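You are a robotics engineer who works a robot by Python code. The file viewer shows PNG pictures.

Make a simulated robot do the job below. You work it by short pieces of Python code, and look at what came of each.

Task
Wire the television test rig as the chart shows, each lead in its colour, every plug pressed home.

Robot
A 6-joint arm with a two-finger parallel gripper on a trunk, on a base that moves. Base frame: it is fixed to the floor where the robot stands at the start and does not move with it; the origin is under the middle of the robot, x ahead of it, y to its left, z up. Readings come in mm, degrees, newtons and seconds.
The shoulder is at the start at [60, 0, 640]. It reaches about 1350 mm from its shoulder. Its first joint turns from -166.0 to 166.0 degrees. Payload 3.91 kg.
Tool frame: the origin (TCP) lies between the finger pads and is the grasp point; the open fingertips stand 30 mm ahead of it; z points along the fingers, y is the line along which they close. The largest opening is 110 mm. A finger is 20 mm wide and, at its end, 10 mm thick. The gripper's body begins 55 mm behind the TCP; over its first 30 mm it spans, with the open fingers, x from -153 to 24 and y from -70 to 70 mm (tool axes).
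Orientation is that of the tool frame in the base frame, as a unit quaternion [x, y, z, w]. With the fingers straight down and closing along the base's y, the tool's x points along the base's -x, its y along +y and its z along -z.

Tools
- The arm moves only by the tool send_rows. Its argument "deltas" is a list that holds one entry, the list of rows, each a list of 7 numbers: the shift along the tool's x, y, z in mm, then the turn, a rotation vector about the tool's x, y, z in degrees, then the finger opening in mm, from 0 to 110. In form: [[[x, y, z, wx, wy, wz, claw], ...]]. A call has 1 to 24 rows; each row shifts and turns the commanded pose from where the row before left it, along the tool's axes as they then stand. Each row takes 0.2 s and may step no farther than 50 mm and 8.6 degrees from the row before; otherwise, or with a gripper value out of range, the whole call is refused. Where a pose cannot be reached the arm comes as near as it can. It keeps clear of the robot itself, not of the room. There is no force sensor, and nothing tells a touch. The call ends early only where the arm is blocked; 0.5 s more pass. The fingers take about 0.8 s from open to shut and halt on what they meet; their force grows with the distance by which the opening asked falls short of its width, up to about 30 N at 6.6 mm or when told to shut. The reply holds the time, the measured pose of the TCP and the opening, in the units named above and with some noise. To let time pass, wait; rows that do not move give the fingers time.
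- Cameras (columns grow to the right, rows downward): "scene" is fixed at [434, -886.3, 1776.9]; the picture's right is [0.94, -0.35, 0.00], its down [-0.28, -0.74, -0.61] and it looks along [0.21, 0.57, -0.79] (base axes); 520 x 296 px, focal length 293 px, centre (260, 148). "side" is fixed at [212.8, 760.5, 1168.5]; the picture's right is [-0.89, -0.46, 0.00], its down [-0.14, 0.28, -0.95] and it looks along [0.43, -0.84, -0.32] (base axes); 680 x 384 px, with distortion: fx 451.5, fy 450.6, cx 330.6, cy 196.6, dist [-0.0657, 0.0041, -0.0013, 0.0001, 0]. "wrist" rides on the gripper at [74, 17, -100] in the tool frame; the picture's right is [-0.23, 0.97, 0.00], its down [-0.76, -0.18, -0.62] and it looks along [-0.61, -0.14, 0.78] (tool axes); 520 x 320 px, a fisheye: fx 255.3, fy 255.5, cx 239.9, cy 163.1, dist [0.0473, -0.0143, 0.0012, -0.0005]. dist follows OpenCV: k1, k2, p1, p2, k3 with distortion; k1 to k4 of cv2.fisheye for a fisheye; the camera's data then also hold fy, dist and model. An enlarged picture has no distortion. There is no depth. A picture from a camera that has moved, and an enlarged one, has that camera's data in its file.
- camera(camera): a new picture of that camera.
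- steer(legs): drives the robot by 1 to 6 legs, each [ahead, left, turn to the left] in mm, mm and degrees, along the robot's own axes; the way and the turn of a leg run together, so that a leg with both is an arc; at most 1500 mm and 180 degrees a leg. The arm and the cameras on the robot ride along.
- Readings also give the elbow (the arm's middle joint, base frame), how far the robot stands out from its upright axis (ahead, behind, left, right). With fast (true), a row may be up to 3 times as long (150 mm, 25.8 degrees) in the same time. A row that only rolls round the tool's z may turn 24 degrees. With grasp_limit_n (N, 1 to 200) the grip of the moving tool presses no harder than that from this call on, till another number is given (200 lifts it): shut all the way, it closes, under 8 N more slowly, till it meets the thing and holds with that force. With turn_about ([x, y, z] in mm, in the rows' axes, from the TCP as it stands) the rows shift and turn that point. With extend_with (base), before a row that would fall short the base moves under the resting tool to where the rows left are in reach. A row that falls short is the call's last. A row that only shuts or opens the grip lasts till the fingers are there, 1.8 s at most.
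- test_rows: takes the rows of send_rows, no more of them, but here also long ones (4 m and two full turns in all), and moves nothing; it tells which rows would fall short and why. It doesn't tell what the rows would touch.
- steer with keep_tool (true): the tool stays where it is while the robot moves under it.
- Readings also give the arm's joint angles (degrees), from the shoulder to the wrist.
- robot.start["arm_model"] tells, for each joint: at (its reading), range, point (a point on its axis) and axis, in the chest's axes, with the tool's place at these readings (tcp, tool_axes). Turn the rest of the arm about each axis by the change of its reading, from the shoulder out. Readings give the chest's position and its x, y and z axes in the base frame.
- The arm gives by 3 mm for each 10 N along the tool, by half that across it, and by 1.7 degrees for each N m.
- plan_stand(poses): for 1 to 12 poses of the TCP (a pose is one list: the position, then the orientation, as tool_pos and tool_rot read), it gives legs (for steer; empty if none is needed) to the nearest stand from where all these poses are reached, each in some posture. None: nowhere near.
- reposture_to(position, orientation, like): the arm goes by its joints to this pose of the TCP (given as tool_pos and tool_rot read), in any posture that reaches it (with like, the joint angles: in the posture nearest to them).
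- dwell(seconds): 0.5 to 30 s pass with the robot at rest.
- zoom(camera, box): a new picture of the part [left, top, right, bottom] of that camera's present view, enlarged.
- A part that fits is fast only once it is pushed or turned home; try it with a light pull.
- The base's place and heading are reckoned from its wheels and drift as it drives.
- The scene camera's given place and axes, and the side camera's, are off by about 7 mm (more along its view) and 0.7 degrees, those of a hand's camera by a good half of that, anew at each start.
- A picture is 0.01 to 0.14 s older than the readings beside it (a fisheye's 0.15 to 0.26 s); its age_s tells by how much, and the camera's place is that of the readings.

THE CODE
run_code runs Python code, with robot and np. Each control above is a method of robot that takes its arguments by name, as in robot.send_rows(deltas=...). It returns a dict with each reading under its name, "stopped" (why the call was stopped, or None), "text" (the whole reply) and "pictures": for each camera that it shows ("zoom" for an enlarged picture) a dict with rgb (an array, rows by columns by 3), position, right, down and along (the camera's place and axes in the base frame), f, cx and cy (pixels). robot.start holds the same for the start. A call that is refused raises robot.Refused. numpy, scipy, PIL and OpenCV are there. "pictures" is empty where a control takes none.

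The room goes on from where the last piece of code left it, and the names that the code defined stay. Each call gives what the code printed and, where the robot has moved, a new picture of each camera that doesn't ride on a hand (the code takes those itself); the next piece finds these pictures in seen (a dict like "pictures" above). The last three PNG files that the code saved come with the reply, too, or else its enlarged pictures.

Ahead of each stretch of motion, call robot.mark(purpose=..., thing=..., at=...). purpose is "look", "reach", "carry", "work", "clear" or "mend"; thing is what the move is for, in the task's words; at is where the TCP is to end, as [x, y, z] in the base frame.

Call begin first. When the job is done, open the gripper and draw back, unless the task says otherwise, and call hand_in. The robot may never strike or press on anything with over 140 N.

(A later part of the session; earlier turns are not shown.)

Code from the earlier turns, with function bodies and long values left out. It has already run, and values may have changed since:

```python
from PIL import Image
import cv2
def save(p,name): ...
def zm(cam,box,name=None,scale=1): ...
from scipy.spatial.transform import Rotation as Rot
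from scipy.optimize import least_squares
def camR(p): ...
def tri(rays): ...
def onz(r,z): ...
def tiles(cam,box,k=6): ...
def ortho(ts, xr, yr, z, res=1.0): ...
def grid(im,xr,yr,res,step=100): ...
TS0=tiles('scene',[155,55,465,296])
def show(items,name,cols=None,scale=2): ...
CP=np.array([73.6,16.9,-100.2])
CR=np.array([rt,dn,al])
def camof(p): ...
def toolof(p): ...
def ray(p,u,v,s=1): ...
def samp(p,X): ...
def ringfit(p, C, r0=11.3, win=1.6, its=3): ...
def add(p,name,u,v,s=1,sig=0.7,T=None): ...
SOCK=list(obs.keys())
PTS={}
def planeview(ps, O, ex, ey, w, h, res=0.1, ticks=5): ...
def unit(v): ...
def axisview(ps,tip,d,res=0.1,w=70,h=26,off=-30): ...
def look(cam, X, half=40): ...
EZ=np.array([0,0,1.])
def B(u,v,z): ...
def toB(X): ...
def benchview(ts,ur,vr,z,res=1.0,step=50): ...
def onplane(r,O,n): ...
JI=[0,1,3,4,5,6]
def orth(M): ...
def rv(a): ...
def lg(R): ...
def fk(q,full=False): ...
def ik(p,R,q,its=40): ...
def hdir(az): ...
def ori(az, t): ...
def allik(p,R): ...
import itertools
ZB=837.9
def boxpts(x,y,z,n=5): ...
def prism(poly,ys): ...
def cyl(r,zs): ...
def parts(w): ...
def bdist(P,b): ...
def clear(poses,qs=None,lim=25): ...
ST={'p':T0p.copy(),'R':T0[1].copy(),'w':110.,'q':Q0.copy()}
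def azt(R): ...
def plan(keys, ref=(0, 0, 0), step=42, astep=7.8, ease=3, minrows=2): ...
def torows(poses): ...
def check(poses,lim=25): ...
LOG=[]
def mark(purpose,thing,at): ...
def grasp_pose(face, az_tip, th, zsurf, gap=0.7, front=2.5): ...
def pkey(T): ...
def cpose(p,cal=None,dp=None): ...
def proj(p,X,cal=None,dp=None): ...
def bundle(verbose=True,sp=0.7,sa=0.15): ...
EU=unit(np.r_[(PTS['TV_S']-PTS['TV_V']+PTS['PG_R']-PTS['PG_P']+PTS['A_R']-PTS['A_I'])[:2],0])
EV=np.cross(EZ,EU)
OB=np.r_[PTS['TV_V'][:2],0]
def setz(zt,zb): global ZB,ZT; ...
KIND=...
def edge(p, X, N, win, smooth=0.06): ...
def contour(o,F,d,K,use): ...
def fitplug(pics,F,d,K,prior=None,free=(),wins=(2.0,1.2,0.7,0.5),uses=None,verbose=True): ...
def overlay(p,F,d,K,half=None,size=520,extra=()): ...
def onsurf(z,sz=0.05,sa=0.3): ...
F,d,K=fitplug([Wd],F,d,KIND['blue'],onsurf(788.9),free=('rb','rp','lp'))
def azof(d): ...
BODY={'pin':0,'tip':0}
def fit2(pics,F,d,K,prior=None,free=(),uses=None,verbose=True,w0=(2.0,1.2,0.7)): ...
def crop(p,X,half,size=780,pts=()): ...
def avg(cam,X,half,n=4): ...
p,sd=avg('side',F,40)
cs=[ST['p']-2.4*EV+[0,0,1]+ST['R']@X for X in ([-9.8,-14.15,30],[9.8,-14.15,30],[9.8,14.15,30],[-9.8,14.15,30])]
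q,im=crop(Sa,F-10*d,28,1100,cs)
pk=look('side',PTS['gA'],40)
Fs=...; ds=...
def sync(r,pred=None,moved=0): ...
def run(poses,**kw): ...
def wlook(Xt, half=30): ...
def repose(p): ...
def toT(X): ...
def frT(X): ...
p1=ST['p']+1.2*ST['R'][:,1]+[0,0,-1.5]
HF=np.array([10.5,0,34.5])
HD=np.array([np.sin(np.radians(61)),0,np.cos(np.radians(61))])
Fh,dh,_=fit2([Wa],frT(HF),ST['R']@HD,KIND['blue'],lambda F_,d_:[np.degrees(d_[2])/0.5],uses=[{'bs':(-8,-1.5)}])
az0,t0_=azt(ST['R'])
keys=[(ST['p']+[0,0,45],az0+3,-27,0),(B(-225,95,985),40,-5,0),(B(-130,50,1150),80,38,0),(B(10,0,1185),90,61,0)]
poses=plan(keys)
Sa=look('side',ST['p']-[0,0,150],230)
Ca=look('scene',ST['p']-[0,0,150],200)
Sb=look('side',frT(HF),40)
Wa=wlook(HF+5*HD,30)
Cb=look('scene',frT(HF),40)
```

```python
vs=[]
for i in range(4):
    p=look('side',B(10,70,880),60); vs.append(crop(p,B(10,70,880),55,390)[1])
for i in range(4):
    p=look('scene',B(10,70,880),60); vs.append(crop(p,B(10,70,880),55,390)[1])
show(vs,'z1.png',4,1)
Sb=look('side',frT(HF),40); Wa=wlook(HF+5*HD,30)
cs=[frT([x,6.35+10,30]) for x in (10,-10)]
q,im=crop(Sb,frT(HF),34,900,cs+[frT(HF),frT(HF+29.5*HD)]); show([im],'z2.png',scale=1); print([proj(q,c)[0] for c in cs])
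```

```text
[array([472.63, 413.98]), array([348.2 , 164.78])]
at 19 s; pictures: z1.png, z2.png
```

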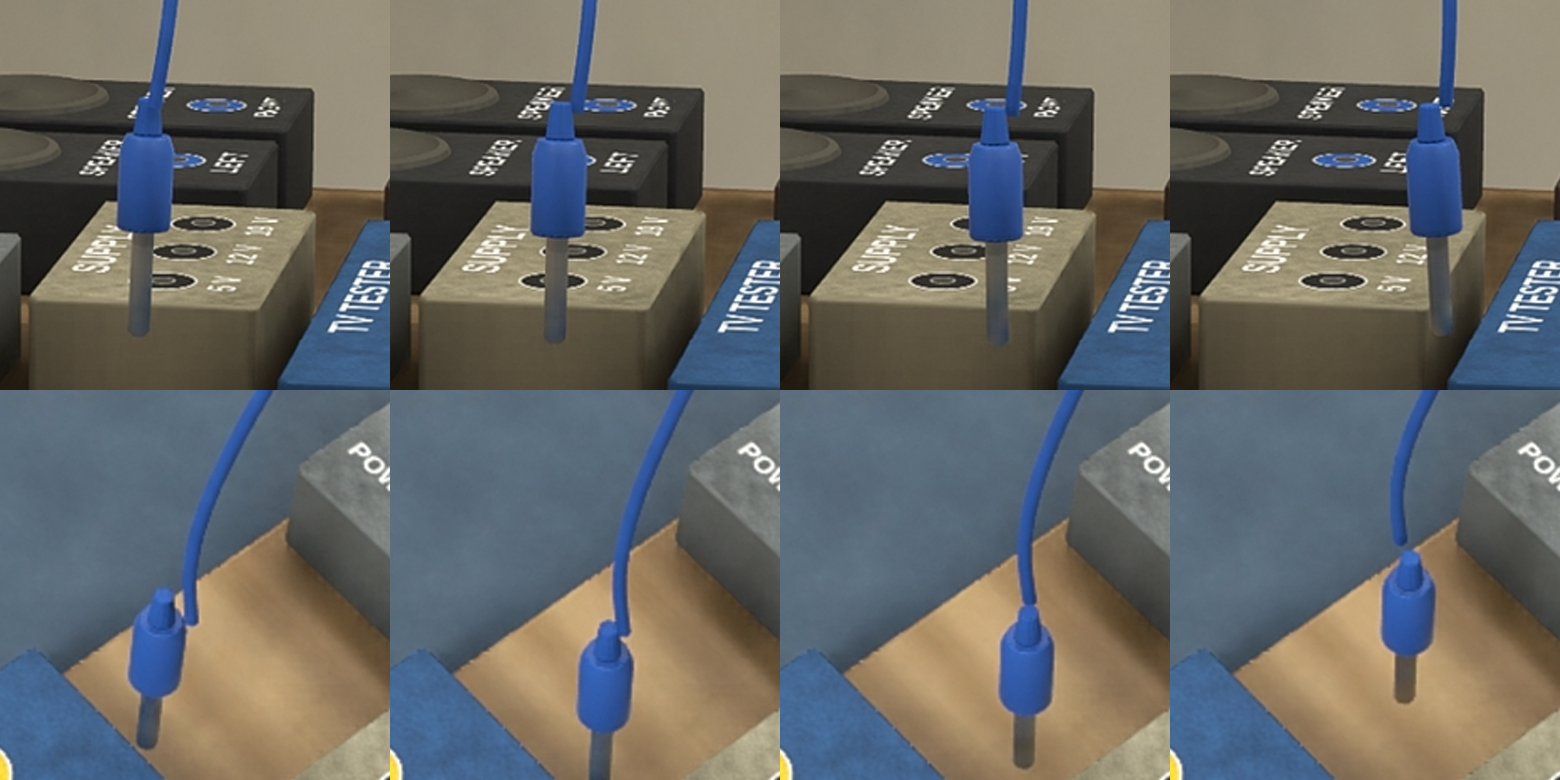

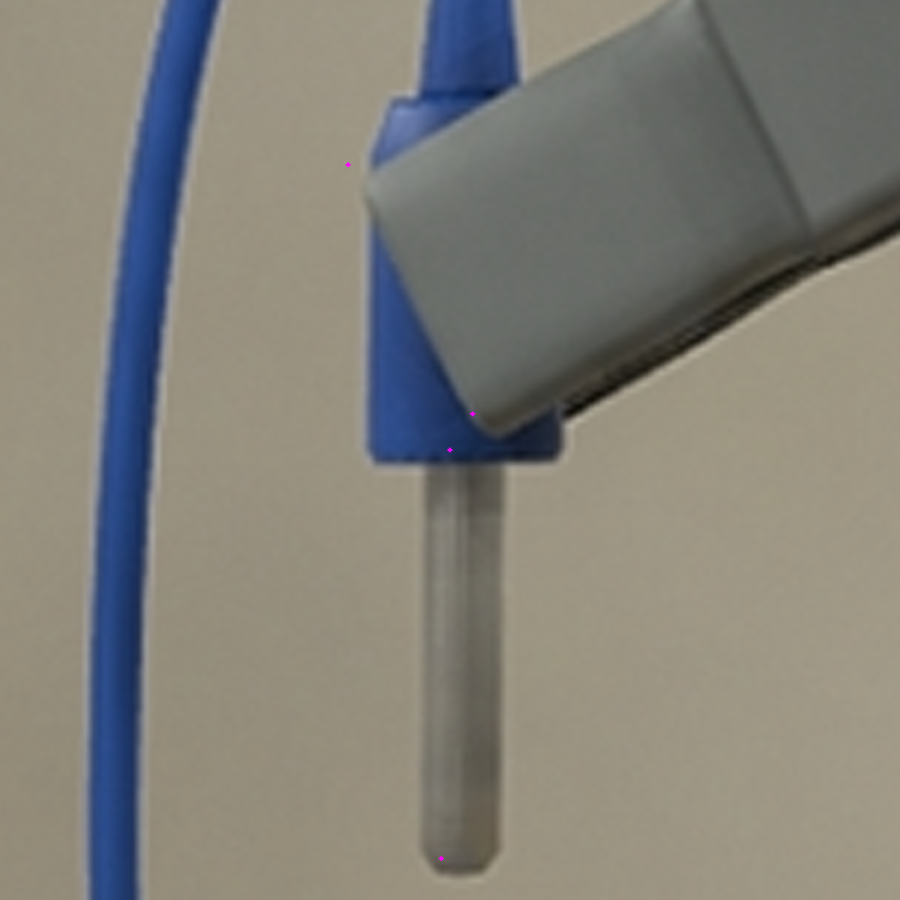

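```python
vs=[];qs=[]
for cam in ('side','scene'):
    p0=look(cam,B(10,70,870),60); 
pa=look('side',B(10,70,870),60); pb=look('scene',B(10,70,870),60)
qa,ia=crop(pa,B(10,70,870),60,700); qb,ib=crop(pb,B(10,70,870),60,700)
show([ia,ib],'z1.png',scale=1)
print(toB(frT(HF)))
for z in (830,840,850): print(z,proj(qa,B(10,65,z))[0])
```

```text
[  10.61   25.12 1154.98]
830 [376.7  577.37]
840 [377.23 521.26]
850 [377.76 464.87]
at 23 s; pictures: z1.png
```

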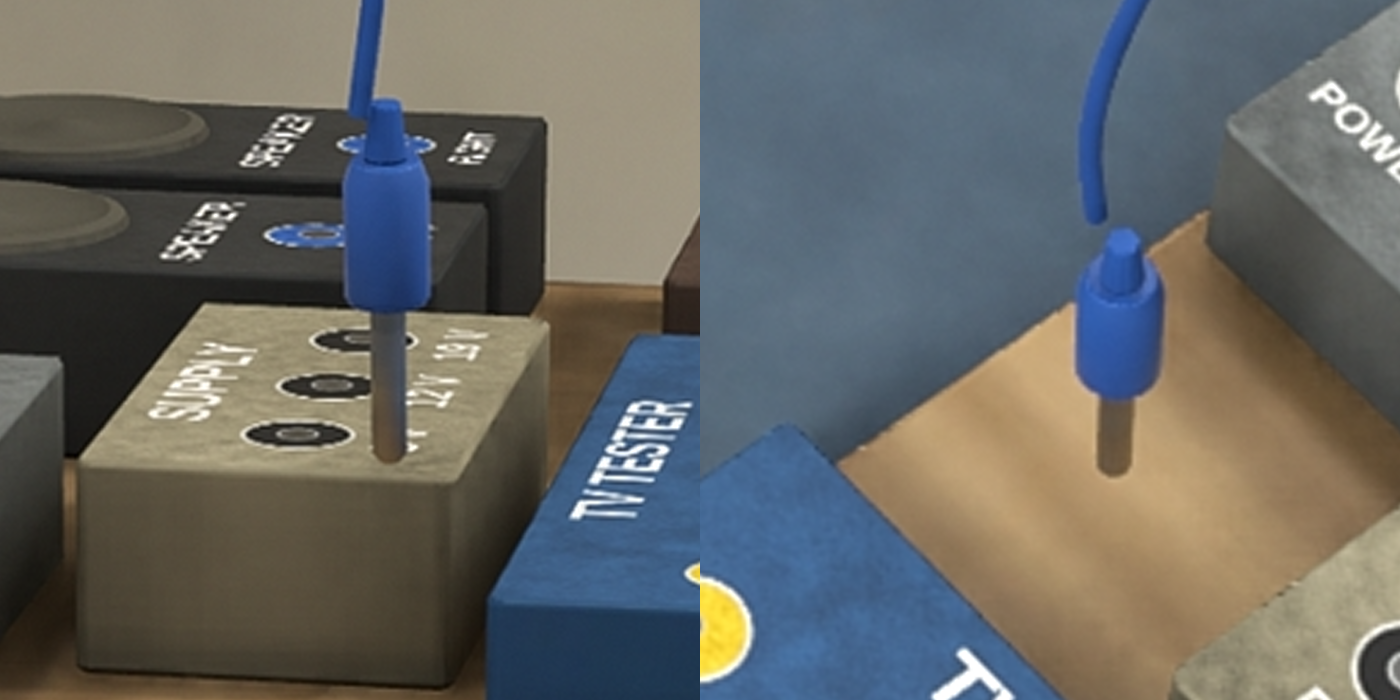

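```python
HF=np.array([10.05,0,34.35]); HA=61.5; HD=np.array([np.sin(np.radians(HA)),0,np.cos(np.radians(HA))])
c=PTS['A_R']
keys=[(B(18,-18,1156),90,HA,0),(B(30,-36,1148),90,HA,0),(B(110,-32,1118),90,HA,0),(B(230,-15,1020),90,HA,0),(B(335,-2,918),90,HA,0),(c+[0,0,29.5+10],90,HA,0)]
poses=plan(keys,ref=HF,step=26,ease=3); check(poses)
r=run(poses)
Sa=look('side',B(150,0,880),130); show([Sa],'z1.png')
Ca=look('scene',B(180,0,850),150); show([Ca],'z2.png')
tip=HF+29.5*HD
Sb=look('side',frT(tip),40); Wa=wlook(tip,30); Cb=look('scene',frT(tip),40)
show([crop(p,frT(tip),30,520,[frT(tip),c])[1] for p in (Sb,Wa,Cb)],'z3.png',scale=1)
```

```text
rows 22 max step 25.3 0.2 | q min [ 45.   4.  62.  58.  66. -92.] max [ 56.  40.  86.  64.  71. -74.] dq [2. 2. 2. 1. 2. 2.] 
near: {}
t 31.8 read-plan [-2.69  1.   -0.27] [-0.91  0.97 -1.76] [ 0.03 -0.2   0.13] width 12.7 q [ 55.5  38.8  63.4  64.3  68.8 -93.2]
at 32 s; pictures: scene, side, z1.png, z2.png, z3.png
```

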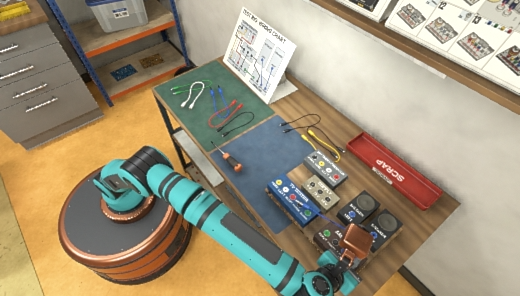

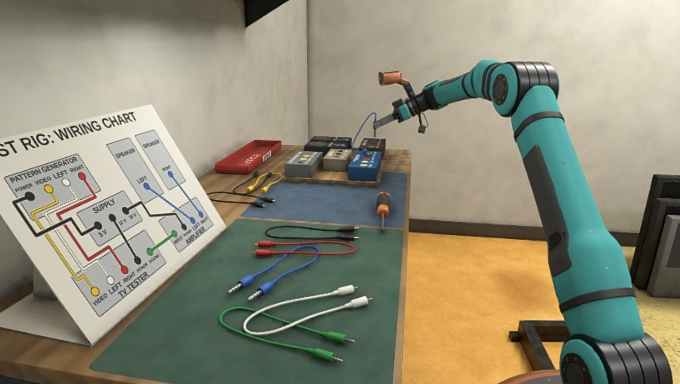

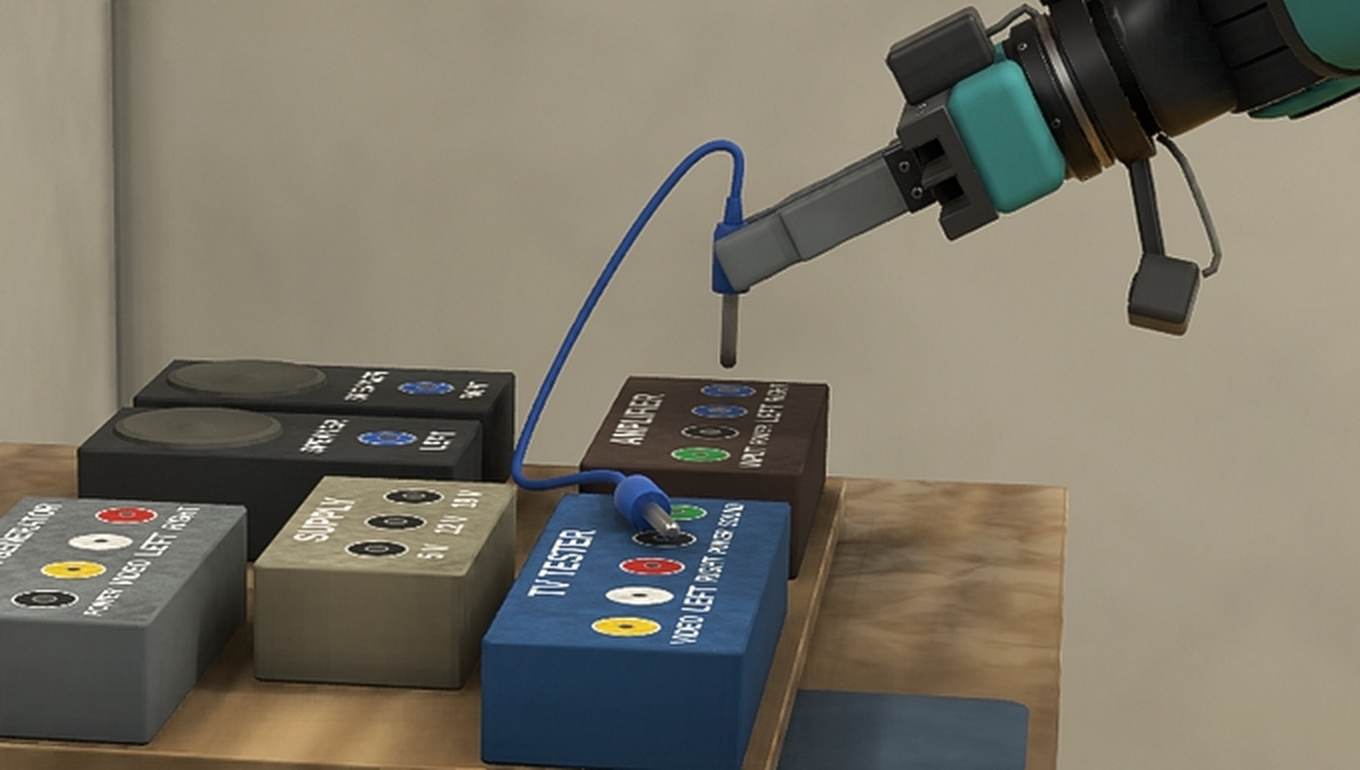

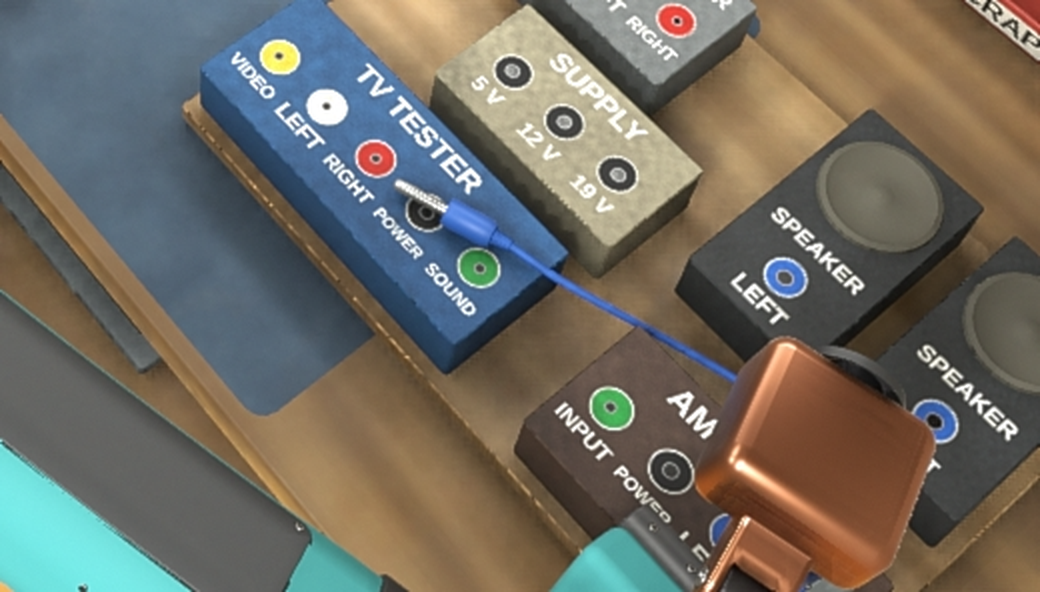

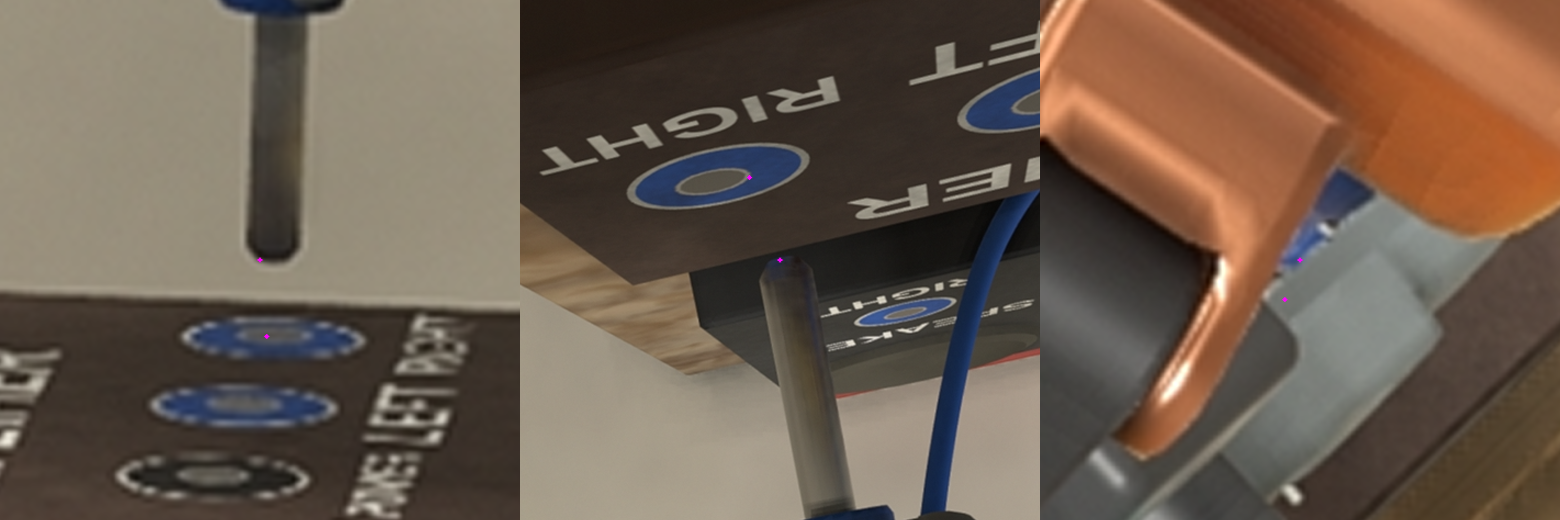

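```python
SK={k:('blue' if k in('A_L','A_R','SP_L','SP_R') else 'black' if k in('S5','S12','S19','PG_P','TV_P','A_P') else 'green' if k in('TV_S','A_I') else 'rca') for k in SOCK}
def circfit(p,C,r,wins=(1.0,0.6,0.45),freer=True,w=None):
    C=np.array(C,float); th=np.linspace(0,2*np.pi,72,endpoint=False); N=np.stack([np.cos(th),np.sin(th),0*th],-1); r0=r
    o,_=cpose(p); vd=unit(C-o); fs=np.sqrt(np.maximum(1-(N@vd)**2,1e-3)); Tn=np.cross(EZ,N); Tn-=(Tn@vd)[:,None]*vd; Tn/=np.linalg.norm(Tn,axis=1)[:,None]
    Np=N-(N@vd)[:,None]*vd; g=np.linalg.norm(Np-(Np*Tn).sum(1)[:,None]*Tn,axis=1)
    for win in wins:
        t,st,ok=edge(p,C+r*N,N,win); pts=(N*(r+t)[:,None])[ok,:2]
        if ok.sum()<20: return None
        s=least_squares(lambda x:np.r_[(np.linalg.norm(pts-x[:2],axis=1)-x[2])*g[ok],(x[2]-r0)*(0.05 if freer else 5)],[0,0,r],loss='cauchy',f_scale=0.06)
        C[:2]+=s.x[:2]; r=s.x[2]
    return C,r,float(np.median(abs(s.fun)))
def besttile(ts,X):
    def m(p):
        uv=proj(p,X)[0];H,W=p['rgb'].shape[:2]; return min(uv[0],uv[1],W-uv[0],H-uv[1])
    return max(ts,key=m)
def top(ps,C,w=28,res=0.1): return planeview(ps,C,EU,EV,w,w,res,0)
vs=[];HOLE={};RING={}
for k in SOCK:
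    C=np.r_[PTS[k][:2],ZB]; p=besttile(TS0,C); f=ringfit(p,C,10.7,1.2); RING[k]=f[1]
    im=top(p,f[1],14,0.06).astype(float)
    # centre of symmetry of the disc
    g=cv2.GaussianBlur(im,(0,0),1.5); n=g.shape[0]; yy,xx=np.mgrid[:n,:n]; rr={'blue':4.6,'black':4.2,'rca':3.0,'green':3.2}[SK[k]]/0.06
    def cost(c):
        r=np.hypot(xx-(n-1)/2-c[0],yy-(n-1)/2-c[1]); m=r<rr; b=(r[m]/2).astype(int); v=g[m]; cnt=np.bincount(b); e=0
        for ch in range(3): mu=np.bincount(b,v[:,ch])/np.maximum(cnt,1); e+=((v[:,ch]-mu[b])**2).mean()
        return e
    from scipy.optimize import minimize
    c0=min(itertools.product(range(-15,16,3),repeat=2),key=cost); s=minimize(cost,c0,method='Nelder-Mead',options=dict(xatol=0.1,fatol=0.1,initial_simplex=np.array([c0,np.add(c0,[2,0]),np.add(c0,[0,2])],float)))
    HOLE[k]=f[1]+0.06*(s.x[0]*EU-s.x[1]*EV); print(k,toB(f[1]),round(f[2],2),'hole-ring',0.06*s.x*[1,-1]); vs.append(top(p,HOLE[k],14,0.06))
show(vs,'z1.png',6,1)
Wa=wlook(tip,30); fr=ringfit(Wa,RING['A_R']+4*EU,10.7,2.5); print(toB(fr[1]),fr[2:]); show([top(Wa,fr[1],30,0.04)],'z2.png',scale=1)
```

```text
TV_V [ -0.04   0.03 836.5 ] 10.69 hole-ring [-0.85  0.04]
TV_L [ 38.3    0.04 836.5 ] 10.68 hole-ring [-0.45  0.06]
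TV_R [ 76.66   0.08 836.5 ] 10.69 hole-ring [-0.05  0.06]
TV_P [115.06   0.07 836.5 ] 10.65 hole-ring [0.26 0.08]
TV_S [153.39   0.13 836.5 ] 10.71 hole-ring [0.75 0.06]
S5 [ 83.2   91.54 836.5 ] 10.6 hole-ring [-0.67  0.04]
S12 [121.34  91.58 836.5 ] 10.6 hole-ring [-0.05  0.06]
S19 [159.49  91.57 836.5 ] 10.61 hole-ring [0.56 0.11]
PG_P [ -0.63 182.9  836.5 ] 10.69 hole-ring [-0.85  0.11]
PG_V [ 37.62 182.92 836.5 ] 10.69 hole-ring [-0.34  0.07]
PG_L [ 75.88 182.97 836.5 ] 10.61 hole-ring [0.15 0.06]
PG_R [114.15 182.97 836.5 ] 10.66 hole-ring [0.65 0.12]
A_I [244.83   0.2  836.5 ] 10.71 hole-ring [-0.76  0.05]
A_P [283.1   0.2 836.5] 10.66 hole-ring [-0.25  0.05]
A_L [321.39   0.2  836.5 ] 10.67 hole-ring [0.23 0.06]
A_R [359.69   0.22 836.5 ] 10.63 hole-ring [0.74 0.05]
SP_L [250.51 116.   836.5 ] 10.67 hole-ring [-0.03 -0.41]
SP_R [342.97 116.06 836.5 ] 10.67 hole-ring [-0.02 -0.41]
[362.9   -2.23 836.5 ] (np.float64(10.40570735872632), 0.03415084126536172, np.float64(1.0))
at 32 s; pictures: z1.png, z2.png
```

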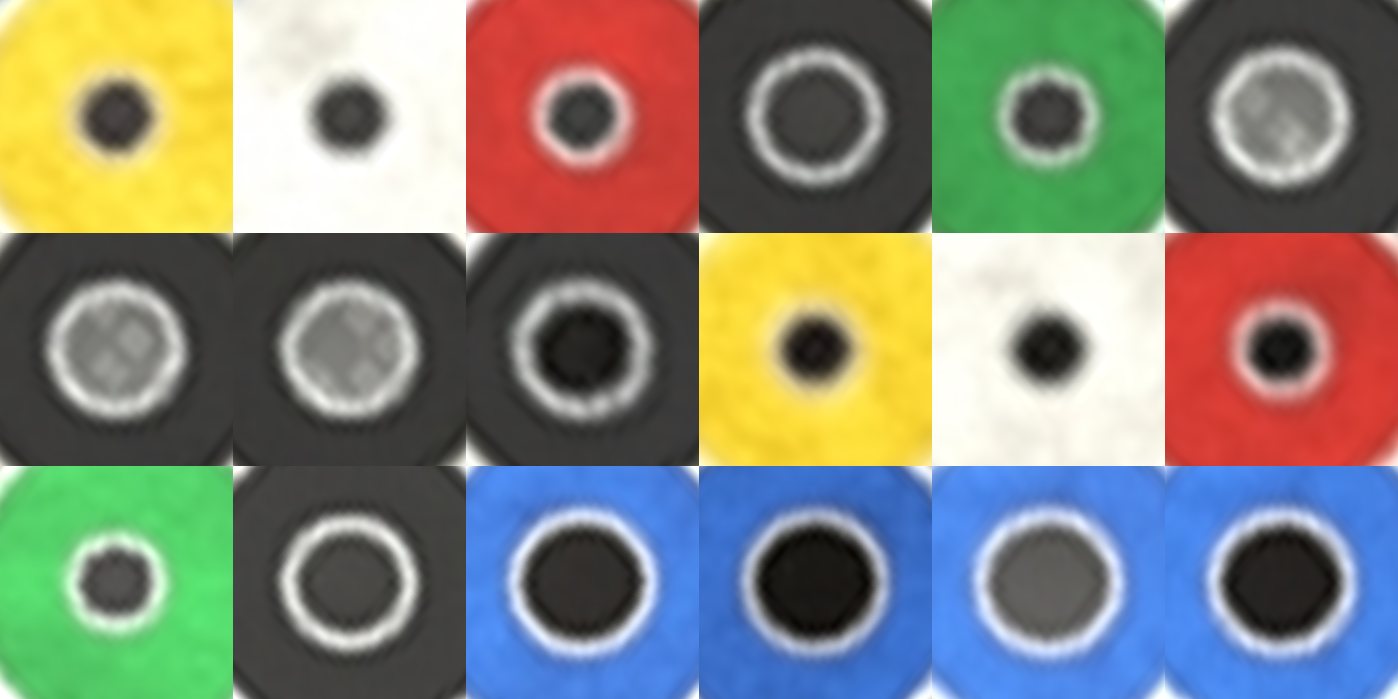

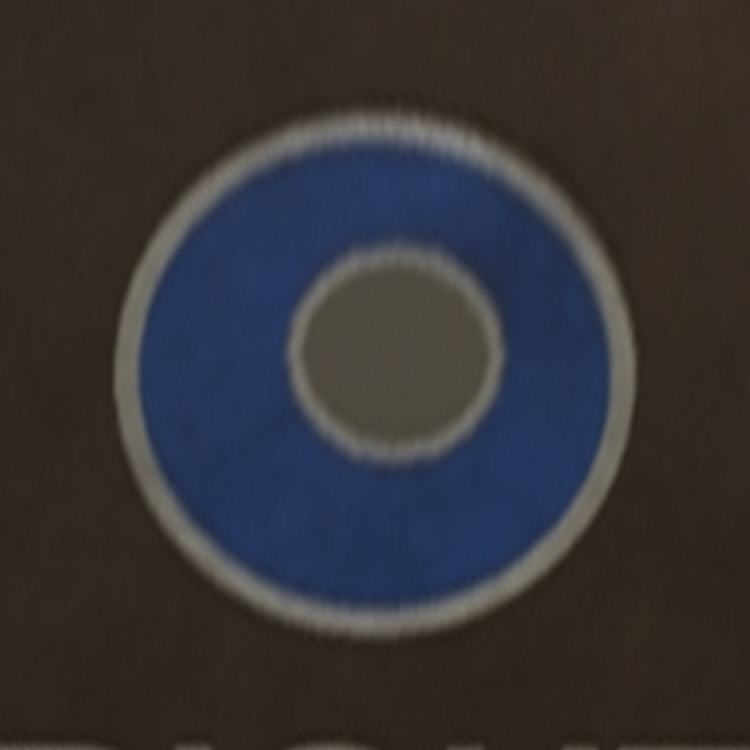

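```python
def shifted(p,v):
    q=dict(p); cpose(p); q['_R']=p['_R']; q['_c']=p['_c']; q['position']=np.array(p['position'])+v; return q
def ringscore(p,C,r=10.1):
    th=np.linspace(0,2*np.pi,48,endpoint=False); N=np.stack([np.cos(th),np.sin(th),0*th],-1)
    P=C[:,None,None,:]+N[None,:,None,:]*np.array([r,r+2.2])[None,None,:,None]
    im,ok=samp(p,P); g=im.min(-1); return np.clip((g[...,0]-g[...,1])*ok.all(-1),-10,40).mean(1)
def anchor(p,k,rng=7):
    # shift the camera square to its ray, so that the socket's ring lies where it is known to be
    C=RING[k]; o,_=cpose(p); vd=unit(C-o); a=unit(np.cross(vd,EZ)); b=unit(np.cross(EZ,a)); se=abs(vd[2])
    g=np.array(list(itertools.product(np.arange(-rng,rng+.1,0.4),repeat=2))); Cs=C+g[:,:1]*a+g[:,1:]*b/se
    sc=ringscore(p,Cs); C1=Cs[sc.argmax()]; f=ringfit(p,C1,10.6,1.0/max(se*2,0.5) if se<0.5 else 1.0)
    if f is None: print('no ring',k); return p
    v=C-f[1]; v-=(v@vd)*vd; print(' ',p['_c'],k,'ring r %.2f res %.2f share %.2f shift'%f[2:],toB(OB+v)); return shifted(p,v)
def tipsearch(p,F,d,K,rng=3.0,use=None):
    o,_=cpose(p); X,N,tag=contour(o,F,d,K,use or {'body':0}); n=unit(np.cross(d,F-o)); tag=np.array(tag)
    px=np.linalg.norm(F-o)/p['f']; e=max(0.15,0.9*px); fs=np.linalg.norm(np.cross(d,unit(F-o)))
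    g=np.array(list(itertools.product(np.arange(-rng,rng+.01,0.1),repeat=2))); off=g[:,:1]*n+g[:,1:]*d
    P=X[None]+off[:,None,:]; ee=np.where((tag=='pin')|(tag=='body'),e,e/fs)[:,None]
    a,ok=samp(p,P+ee*N); b,_=samp(p,P-ee*N); a=np.sqrt(np.maximum(a,0)+4);b=np.sqrt(np.maximum(b,0)+4)
    gr=np.linalg.norm(a-b,axis=-1)*ok; wt=np.array([{'pin':1,'tip':2.5,'rim':1.5,'body':1}[t] for t in tag])
    sc=(np.sqrt(np.minimum(gr,4))*wt).sum(1)/wt.sum()-0.004*(g**2).sum(1); return off[sc.argmax()]
def measure(k,cams=('side',),K=None,rng=3.0,save='z1.png',uses=None,pre=None):
    K=K or KIND[SK[k]]; F=frT(HF); d=ST['R']@HD; tipw=F+K['lp']*d; mid=(tipw+HOLE[k])/2+[0,0,K['lp']*0.3]
    w=anchor(wlook(toT(mid),30),k); sh=np.array(w['position'])-frT(CP); F=F+sh
    pics=[w]+[anchor(look(c,mid,40),k,2.5) for c in cams]; uses=uses or [{'body':0}]*len(pics)
    rays=[]
    for i,(p,u) in enumerate(zip(pics,uses)):
        off=pre[i] if pre and pre[i] is not None else tipsearch(p,F,d,K,rng if i==0 else rng+1.5,u); o,_=cpose(p); rays.append((o,unit(F+off+K['lp']*d-o)))
    if len(pics)>1: T,e=tri(rays)
    else: o,r_=rays[0]; T=o+r_*((F+K['lp']*d-o)@r_); e=[0]
    d0=d.copy(); T0_=T.copy(); vd=rays[0][1]
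    pr=lambda F_,d_:np.r_[np.degrees(d_-d0)/1.0,(F_+K['lp']*d_-T0_)@vd/(3 if len(pics)>1 else 0.05)]
    F,d,_=fitplug(pics,T-K['lp']*d,d,K,pr,wins=(0.5,0.4,0.35),uses=uses,verbose=False); T2=F+K['lp']*d
    print('  rough tip-hole',toB(OB+T-HOLE[k]),'miss',np.round(e,2),'| fine',toB(OB+T2-HOLE[k]),'tilt deg',np.degrees(toB(OB+d)[:2]))
    ST['p']=ST['p']+sh
    print('  in hand: face',toT(F),'angle',np.degrees(np.arctan2(*(ST['R'].T@d)[[0,2]])).round(1))
    th=np.linspace(0,6.283,24,endpoint=False); ring=np.stack([np.cos(th),np.sin(th),0*th],-1)
    ims=[]
    for p in pics:
        q,im=crop(p,(T2+HOLE[k])/2+[0,0,K['lp']*0.4],max(15,K['lp']*0.55+9),min(700,1560//len(pics))); 
        for X,col in ((contour(cpose(p)[0],F,d,K,{'body':0})[0],(255,0,255)),(RING[k]+10.55*ring,(0,255,0)),(np.array([np.r_[T2[:2],ZB]]),(255,0,0))):
            for z in proj(q,X)[0]-0.5: cv2.circle(im,(int(z[0]*16),int(z[1]*16)),22,col,-1,cv2.LINE_AA,4)
        ims.append(im)
    show(ims,save,scale=1); return T2,d,pics
T,dd,pics=measure('A_R')
```

```text
wrist A_R ring r 10.42 res 0.03 share 1.00 shift [-3.41  0.52  0.52]
  side A_R ring r 10.74 res 0.25 share 0.53 shift [-0.02  0.8   0.19]
  rough tip-hole [-5.97  0.14 10.05] miss [0.09 0.09] | fine [-6.12  0.12 10.16] tilt deg [-0.54  0.85]
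  in hand: face [10.48  0.19 32.76] angle 60.8
at 32 s; pictures: z1.png
```

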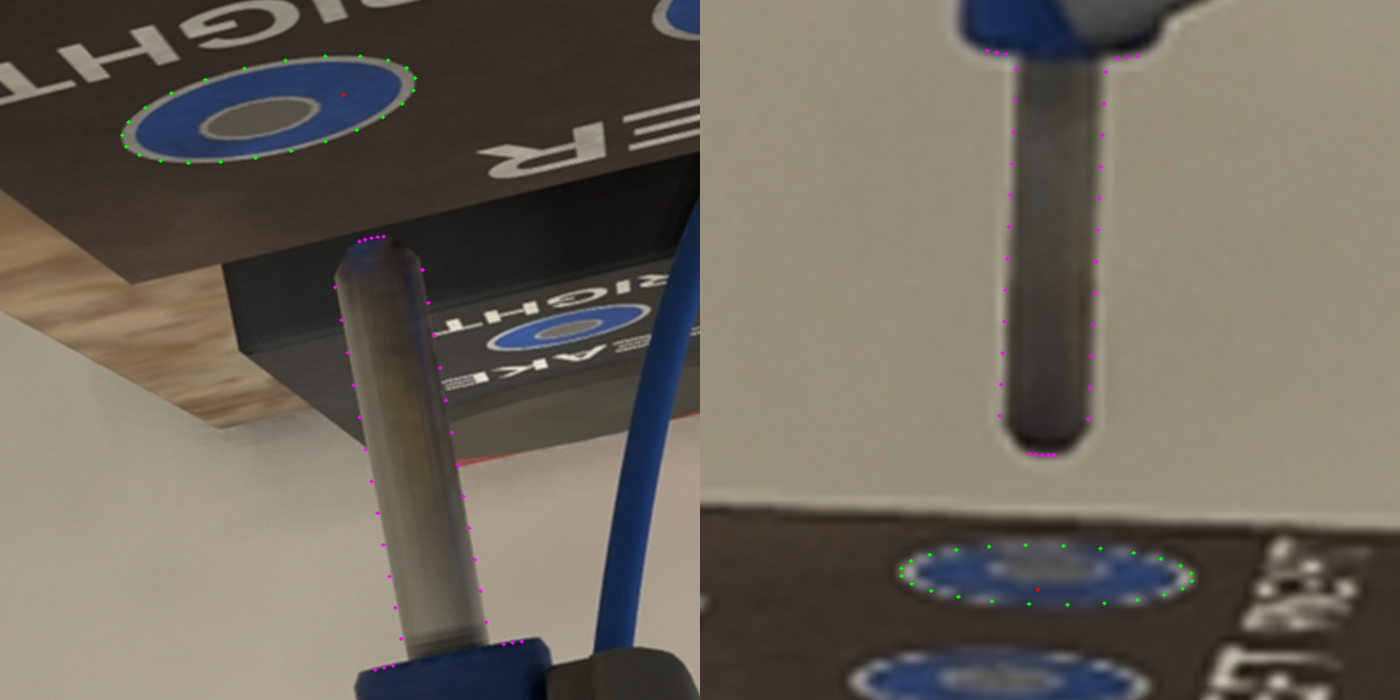

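```python
def sethand(T,d,K):
    global HF,HD
    HD=ST['R'].T@d; HF=toT(T)-K['lp']*HD
def upright(k,h,K=None,w=0):
    # tool pose with the plug upright and its tip h above the hole
    K=K or KIND[SK[k]]; d=ST['R']@HD; ax=np.cross(d,-EZ); R=rv(ax)@ST['R']
    return (HOLE[k]+[0,0,h]-R@(HF+K['lp']*HD),R,w)
def between(a,b,f): return (a[0]+f*(b[0]-a[0]),rv(f*lg(b[1]@a[1].T))@a[1],a[2]+f*(b[2]-a[2]))
def here(): return (ST['p'].copy(),ST['R'].copy(),ST['w'])
def runrel(poses,**kw):
    r=run(poses,**kw); ST['p'],ST['R']=poses[-1][0].copy(),poses[-1][1].copy(); return r
K=KIND['blue']; sethand(T,dd,K)
e=upright('A_R',2.5); m=between(here(),e,0.65); m=(np.r_[m[0][:2],(ST['p'][2]+e[0][2])/2],m[1],0)
r=runrel([m,e]); T,dd,pics=measure('A_R',rng=1.5)
```

```text
t 33.4 read-plan [ 5.03 -0.55 -0.13] [ 5.72 -1.03 -0.49] [ 0.07  0.13 -0.01] width 12.7 q [ 55.5  39.6  62.3  63.1  68.6 -93. ]
  wrist A_R ring r 10.65 res 0.05 share 0.93 shift [ 0.79 -0.14 -0.25]
  side A_R ring r 10.71 res 0.20 share 0.54 shift [-0.04  0.81  0.1 ]
  rough tip-hole [ 0.81 -0.27  2.46] miss [0.18 0.18] | fine [ 0.79 -0.04  2.26] tilt deg [0.03 0.41]
  in hand: face [10.52  0.21 32.65] angle 60.4
at 33 s; pictures: scene, side, z1.png
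```

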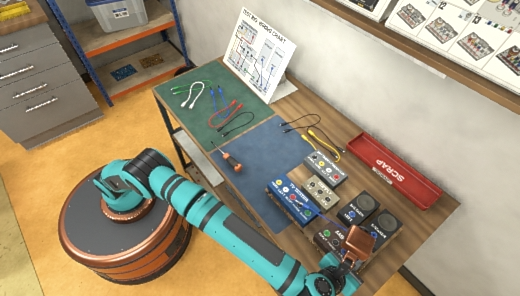

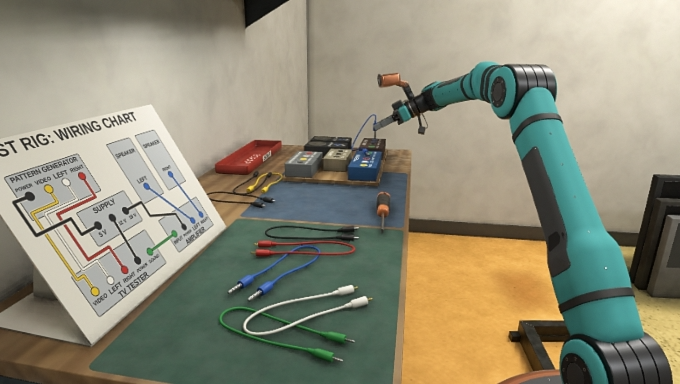

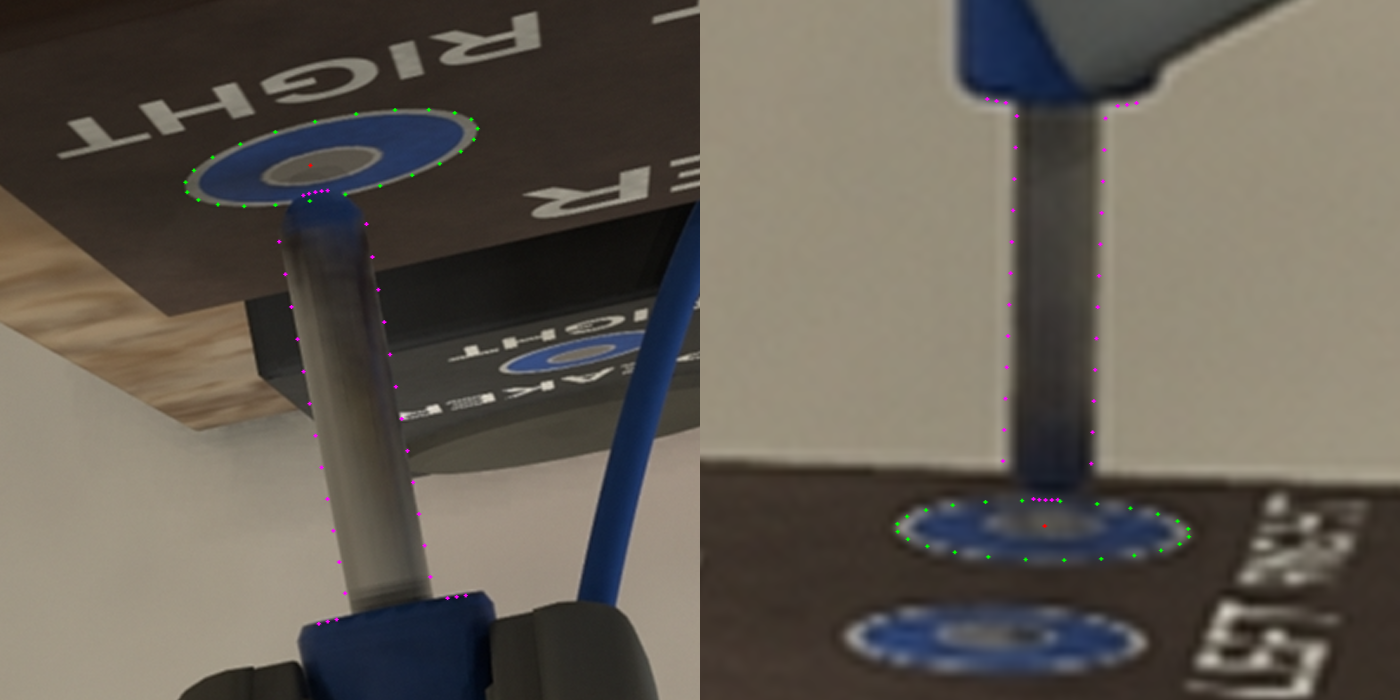

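```python
KIND['blue']['rp']=3.05
sethand(T,unit(dd-0.5*np.r_[dd[:2],0]),K)
mark('work','press the blue plug into amplifier RIGHT',upright('A_R',-29.5)[0])
r=runrel([upright('A_R',1.2),upright('A_R',-1.5),upright('A_R',-5),upright('A_R',-9)])
def gapview(k,name='z1.png',half=18,cams=('side',),h=8):
    c=HOLE[k]+[0,0,h]; w=wlook(toT(c),30); ims=[np.rot90(crop(w,c,half,min(700,1560//(1+len(cams))))[1],2)]
    for cam in cams: ims.append(crop(look(cam,c,40),c,half*1.4,min(700,1560//(1+len(cams))))[1])
    show(ims,name,scale=1); return w
def facegap(k,K=None):
    # height of the plug's face over the box, and slip in the hand, from the wrist picture
    K=K or KIND[SK[k]]; w=wlook(HF,30); F=frT(HF); d=ST['R']@HD
    X,N,tag=contour(cpose(w)[0],F,d,K,{'body':0,'pin':0,'tip':0}); t,st,ok=edge(w,X,N,3.0); print('  slip along plug',np.round(t,2))
    return t
w=gapview('A_R',half=24,h=14); facegap('A_R'); anchor(w,'A_R');
```

```text
t 34.8 read-plan [ 3.14 -0.6   0.6 ] [ 2.86 -0.74  1.45] [-0.08 -0.3  -0.02] width 12.7 q [ 55.4  39.5  63.5  63.7  67.9 -94.2]
  slip along plug [0.15 0.13 0.14 0.1  0.1  0.13]
  wrist A_R ring r 9.57 res 0.04 share 0.90 shift [-0.2   0.44  2.35]
at 35 s; pictures: scene, side, z1.png
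```

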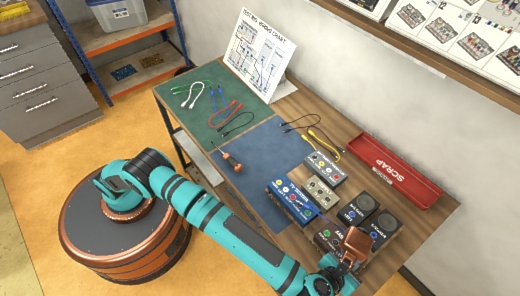

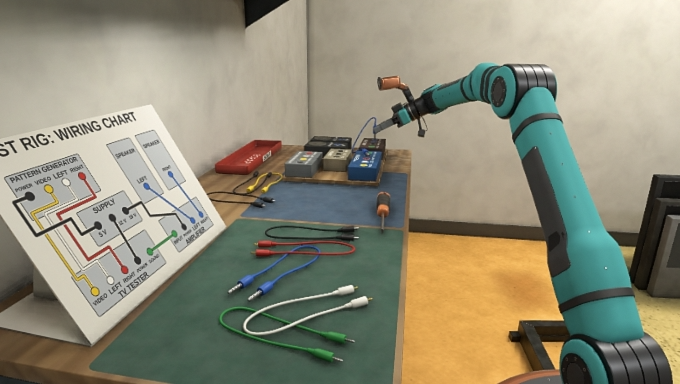

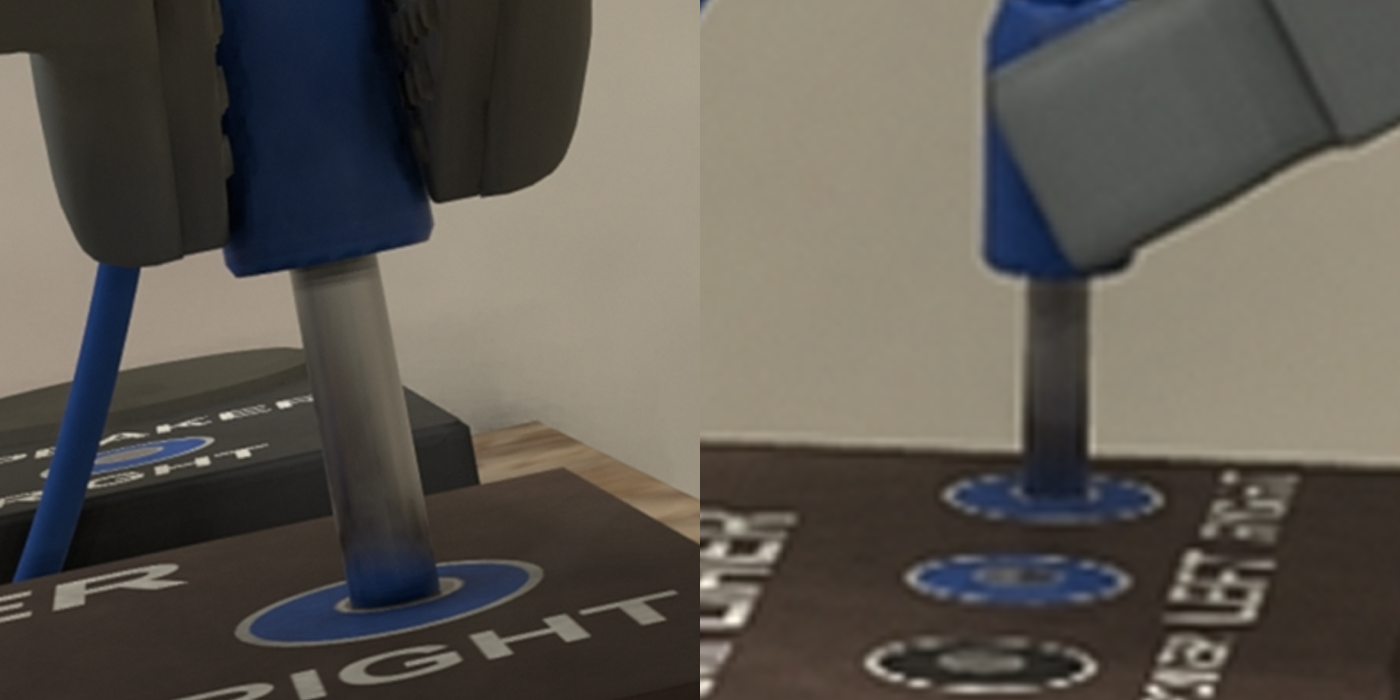

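```python
poses=[upright('A_R',h) for h in (-14,-20,-25,-29,-31.5,-33)]; check(poses,8)
r=runrel(poses); w=gapview('A_R',half=18,h=6); facegap('A_R');
```

```text
rows 6 max step 6.0 0.0 | q min [ 55.  40.  63.  63.  67. -96.] max [ 55.  41.  65.  64.  68. -94.] dq [0. 1. 0. 0. 0. 1.] 
near: {('tips', 'AMP'): (-1.8, 5)}
t 36.3 read-plan [ 3.51 -0.08  6.  ] [3.52 0.13 5.68] [ 0.3  -0.43  0.09] width 12.7 q [ 55.5  40.2  64.6  64.6  67.5 -96. ]
  slip along plug [0.13 0.12 0.11 1.5  1.5  0.1 ]
at 36 s; pictures: scene, side, z1.png
```

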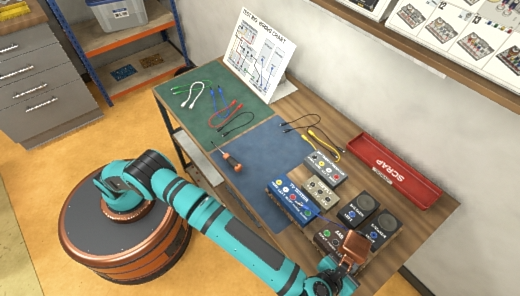

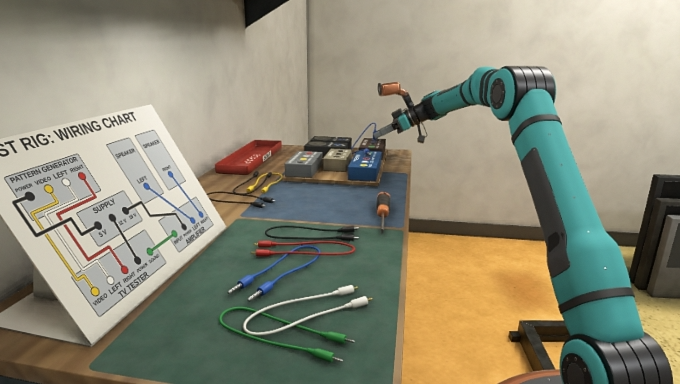

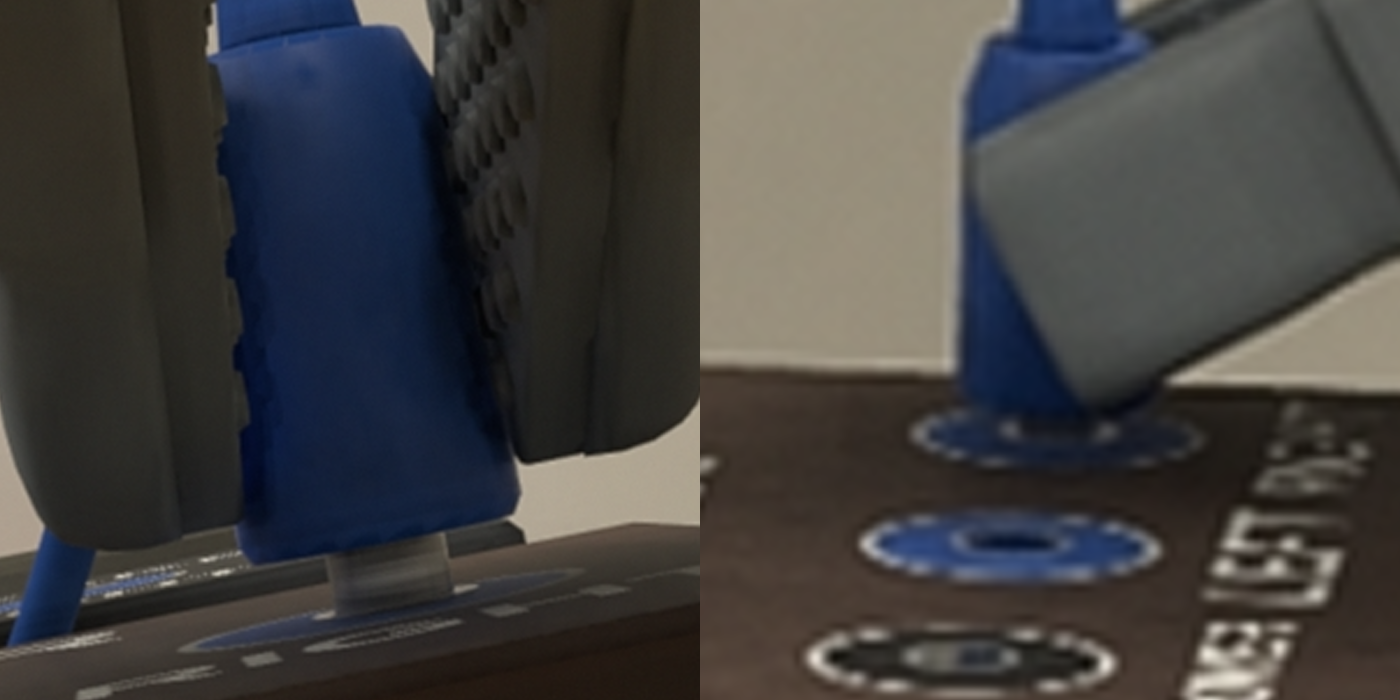

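```python
r=runrel([upright('A_R',h) for h in (-35,-36.5)]); w=gapview('A_R',half=18,h=6); facegap('A_R'); print(r['text'])
```

```text
t 37.1 read-plan [3.81 0.24 5.7 ] [ 4.17 -0.75  5.95] [ 0.28 -0.52  0.19] width 12.7 q [ 55.5  40.3  64.7  64.7  67.5 -96.2]
  slip along plug [0.25 0.55 0.73 0.25 0.71 0.8 ]
t: 37.1
tool_pos: [779.2, -741.3, 860.4]
tool_rot: [-0.13, 0.851, 0.072, 0.503]
width: 12.7
joint angles: [55.5, 40.3, 0.0, 64.7, 64.7, 67.5, -96.2]
elbow: [296.6, -347.2, 1058.8]
joints allow a turn about the tool's z of: [260.0, -70.0]
robot x, y, heading: [-6.1, -0.7, 0.1]
stands out: [813.0, 305.0, 305.0, 853.0]
chest position: [62.6, -3.1, 638.4]
chest axes: [[1.0, 0.0, -0.0031], [0.0, 1.0, 0.0034], [0.0031, -0.0034, 1.0]]
at 37 s; pictures: scene, side, z1.png
```

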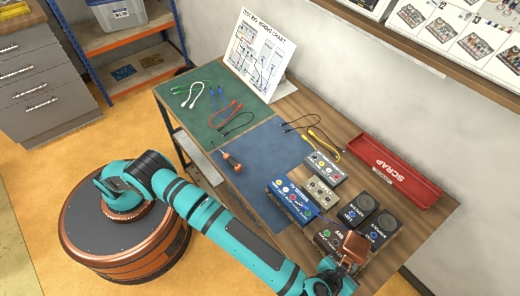

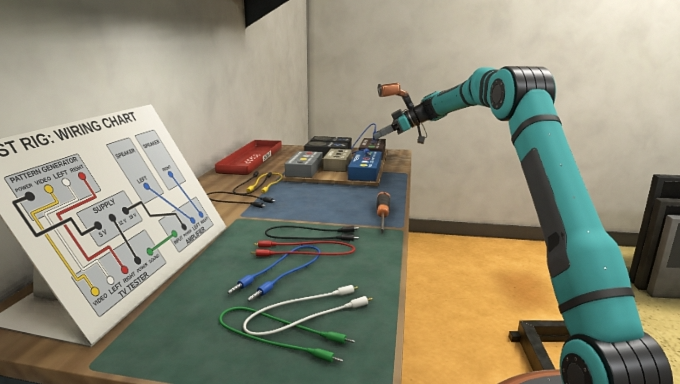

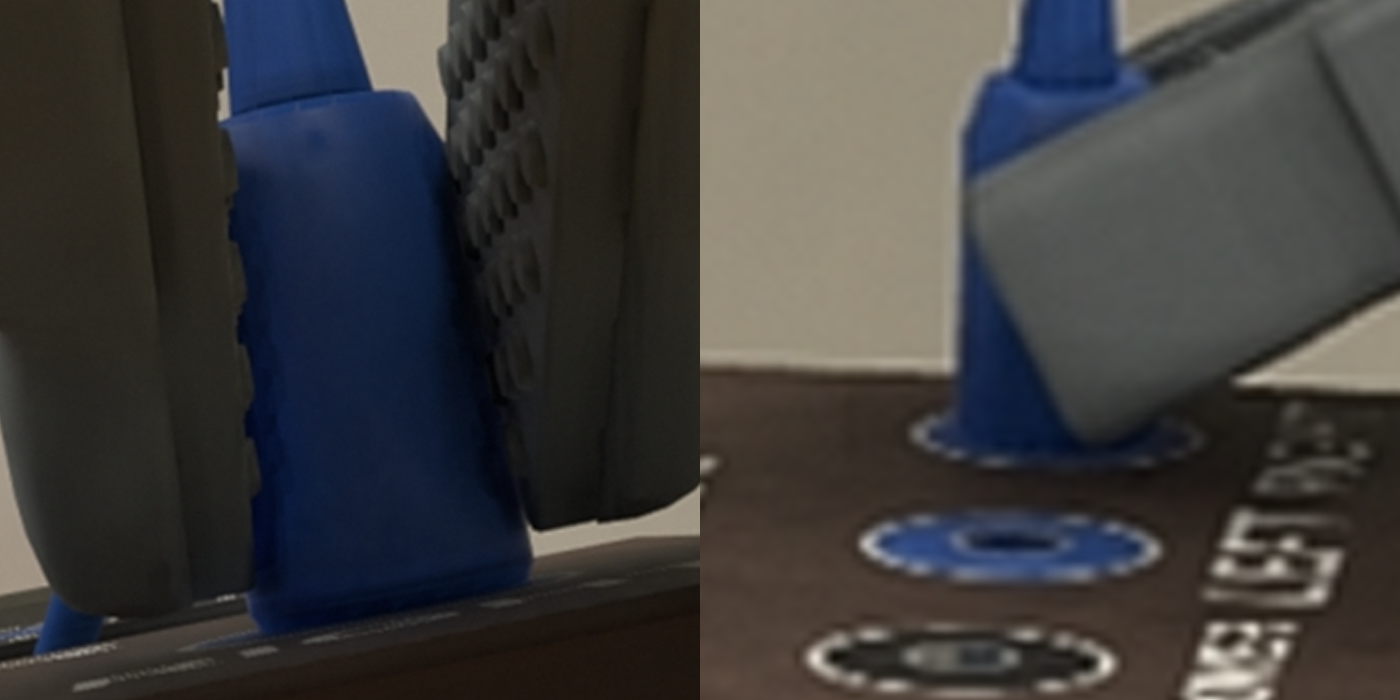

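```python
r=runrel([upright('A_R',h) for h in (-32,-27.5)]); w=gapview('A_R',half=18,h=6); facegap('A_R')
TS=tiles('scene',[262,150,410,280]); Image.fromarray(benchview(TS,(-100,450),(-100,300),ZB+7,0.5)).save('z2.png')
```

```text
t 37.8 read-plan [ 3.93  0.62 -3.1 ] [ 5.15 -1.35 -1.79] [0.3  0.02 0.28] width 12.7 q [ 55.4  40.2  64.6  64.   67.5 -95.6]
  slip along plug [0.15 0.63 0.61 0.17 0.59 0.72]
at 38 s; pictures: scene, side, z1.png, z2.png
```

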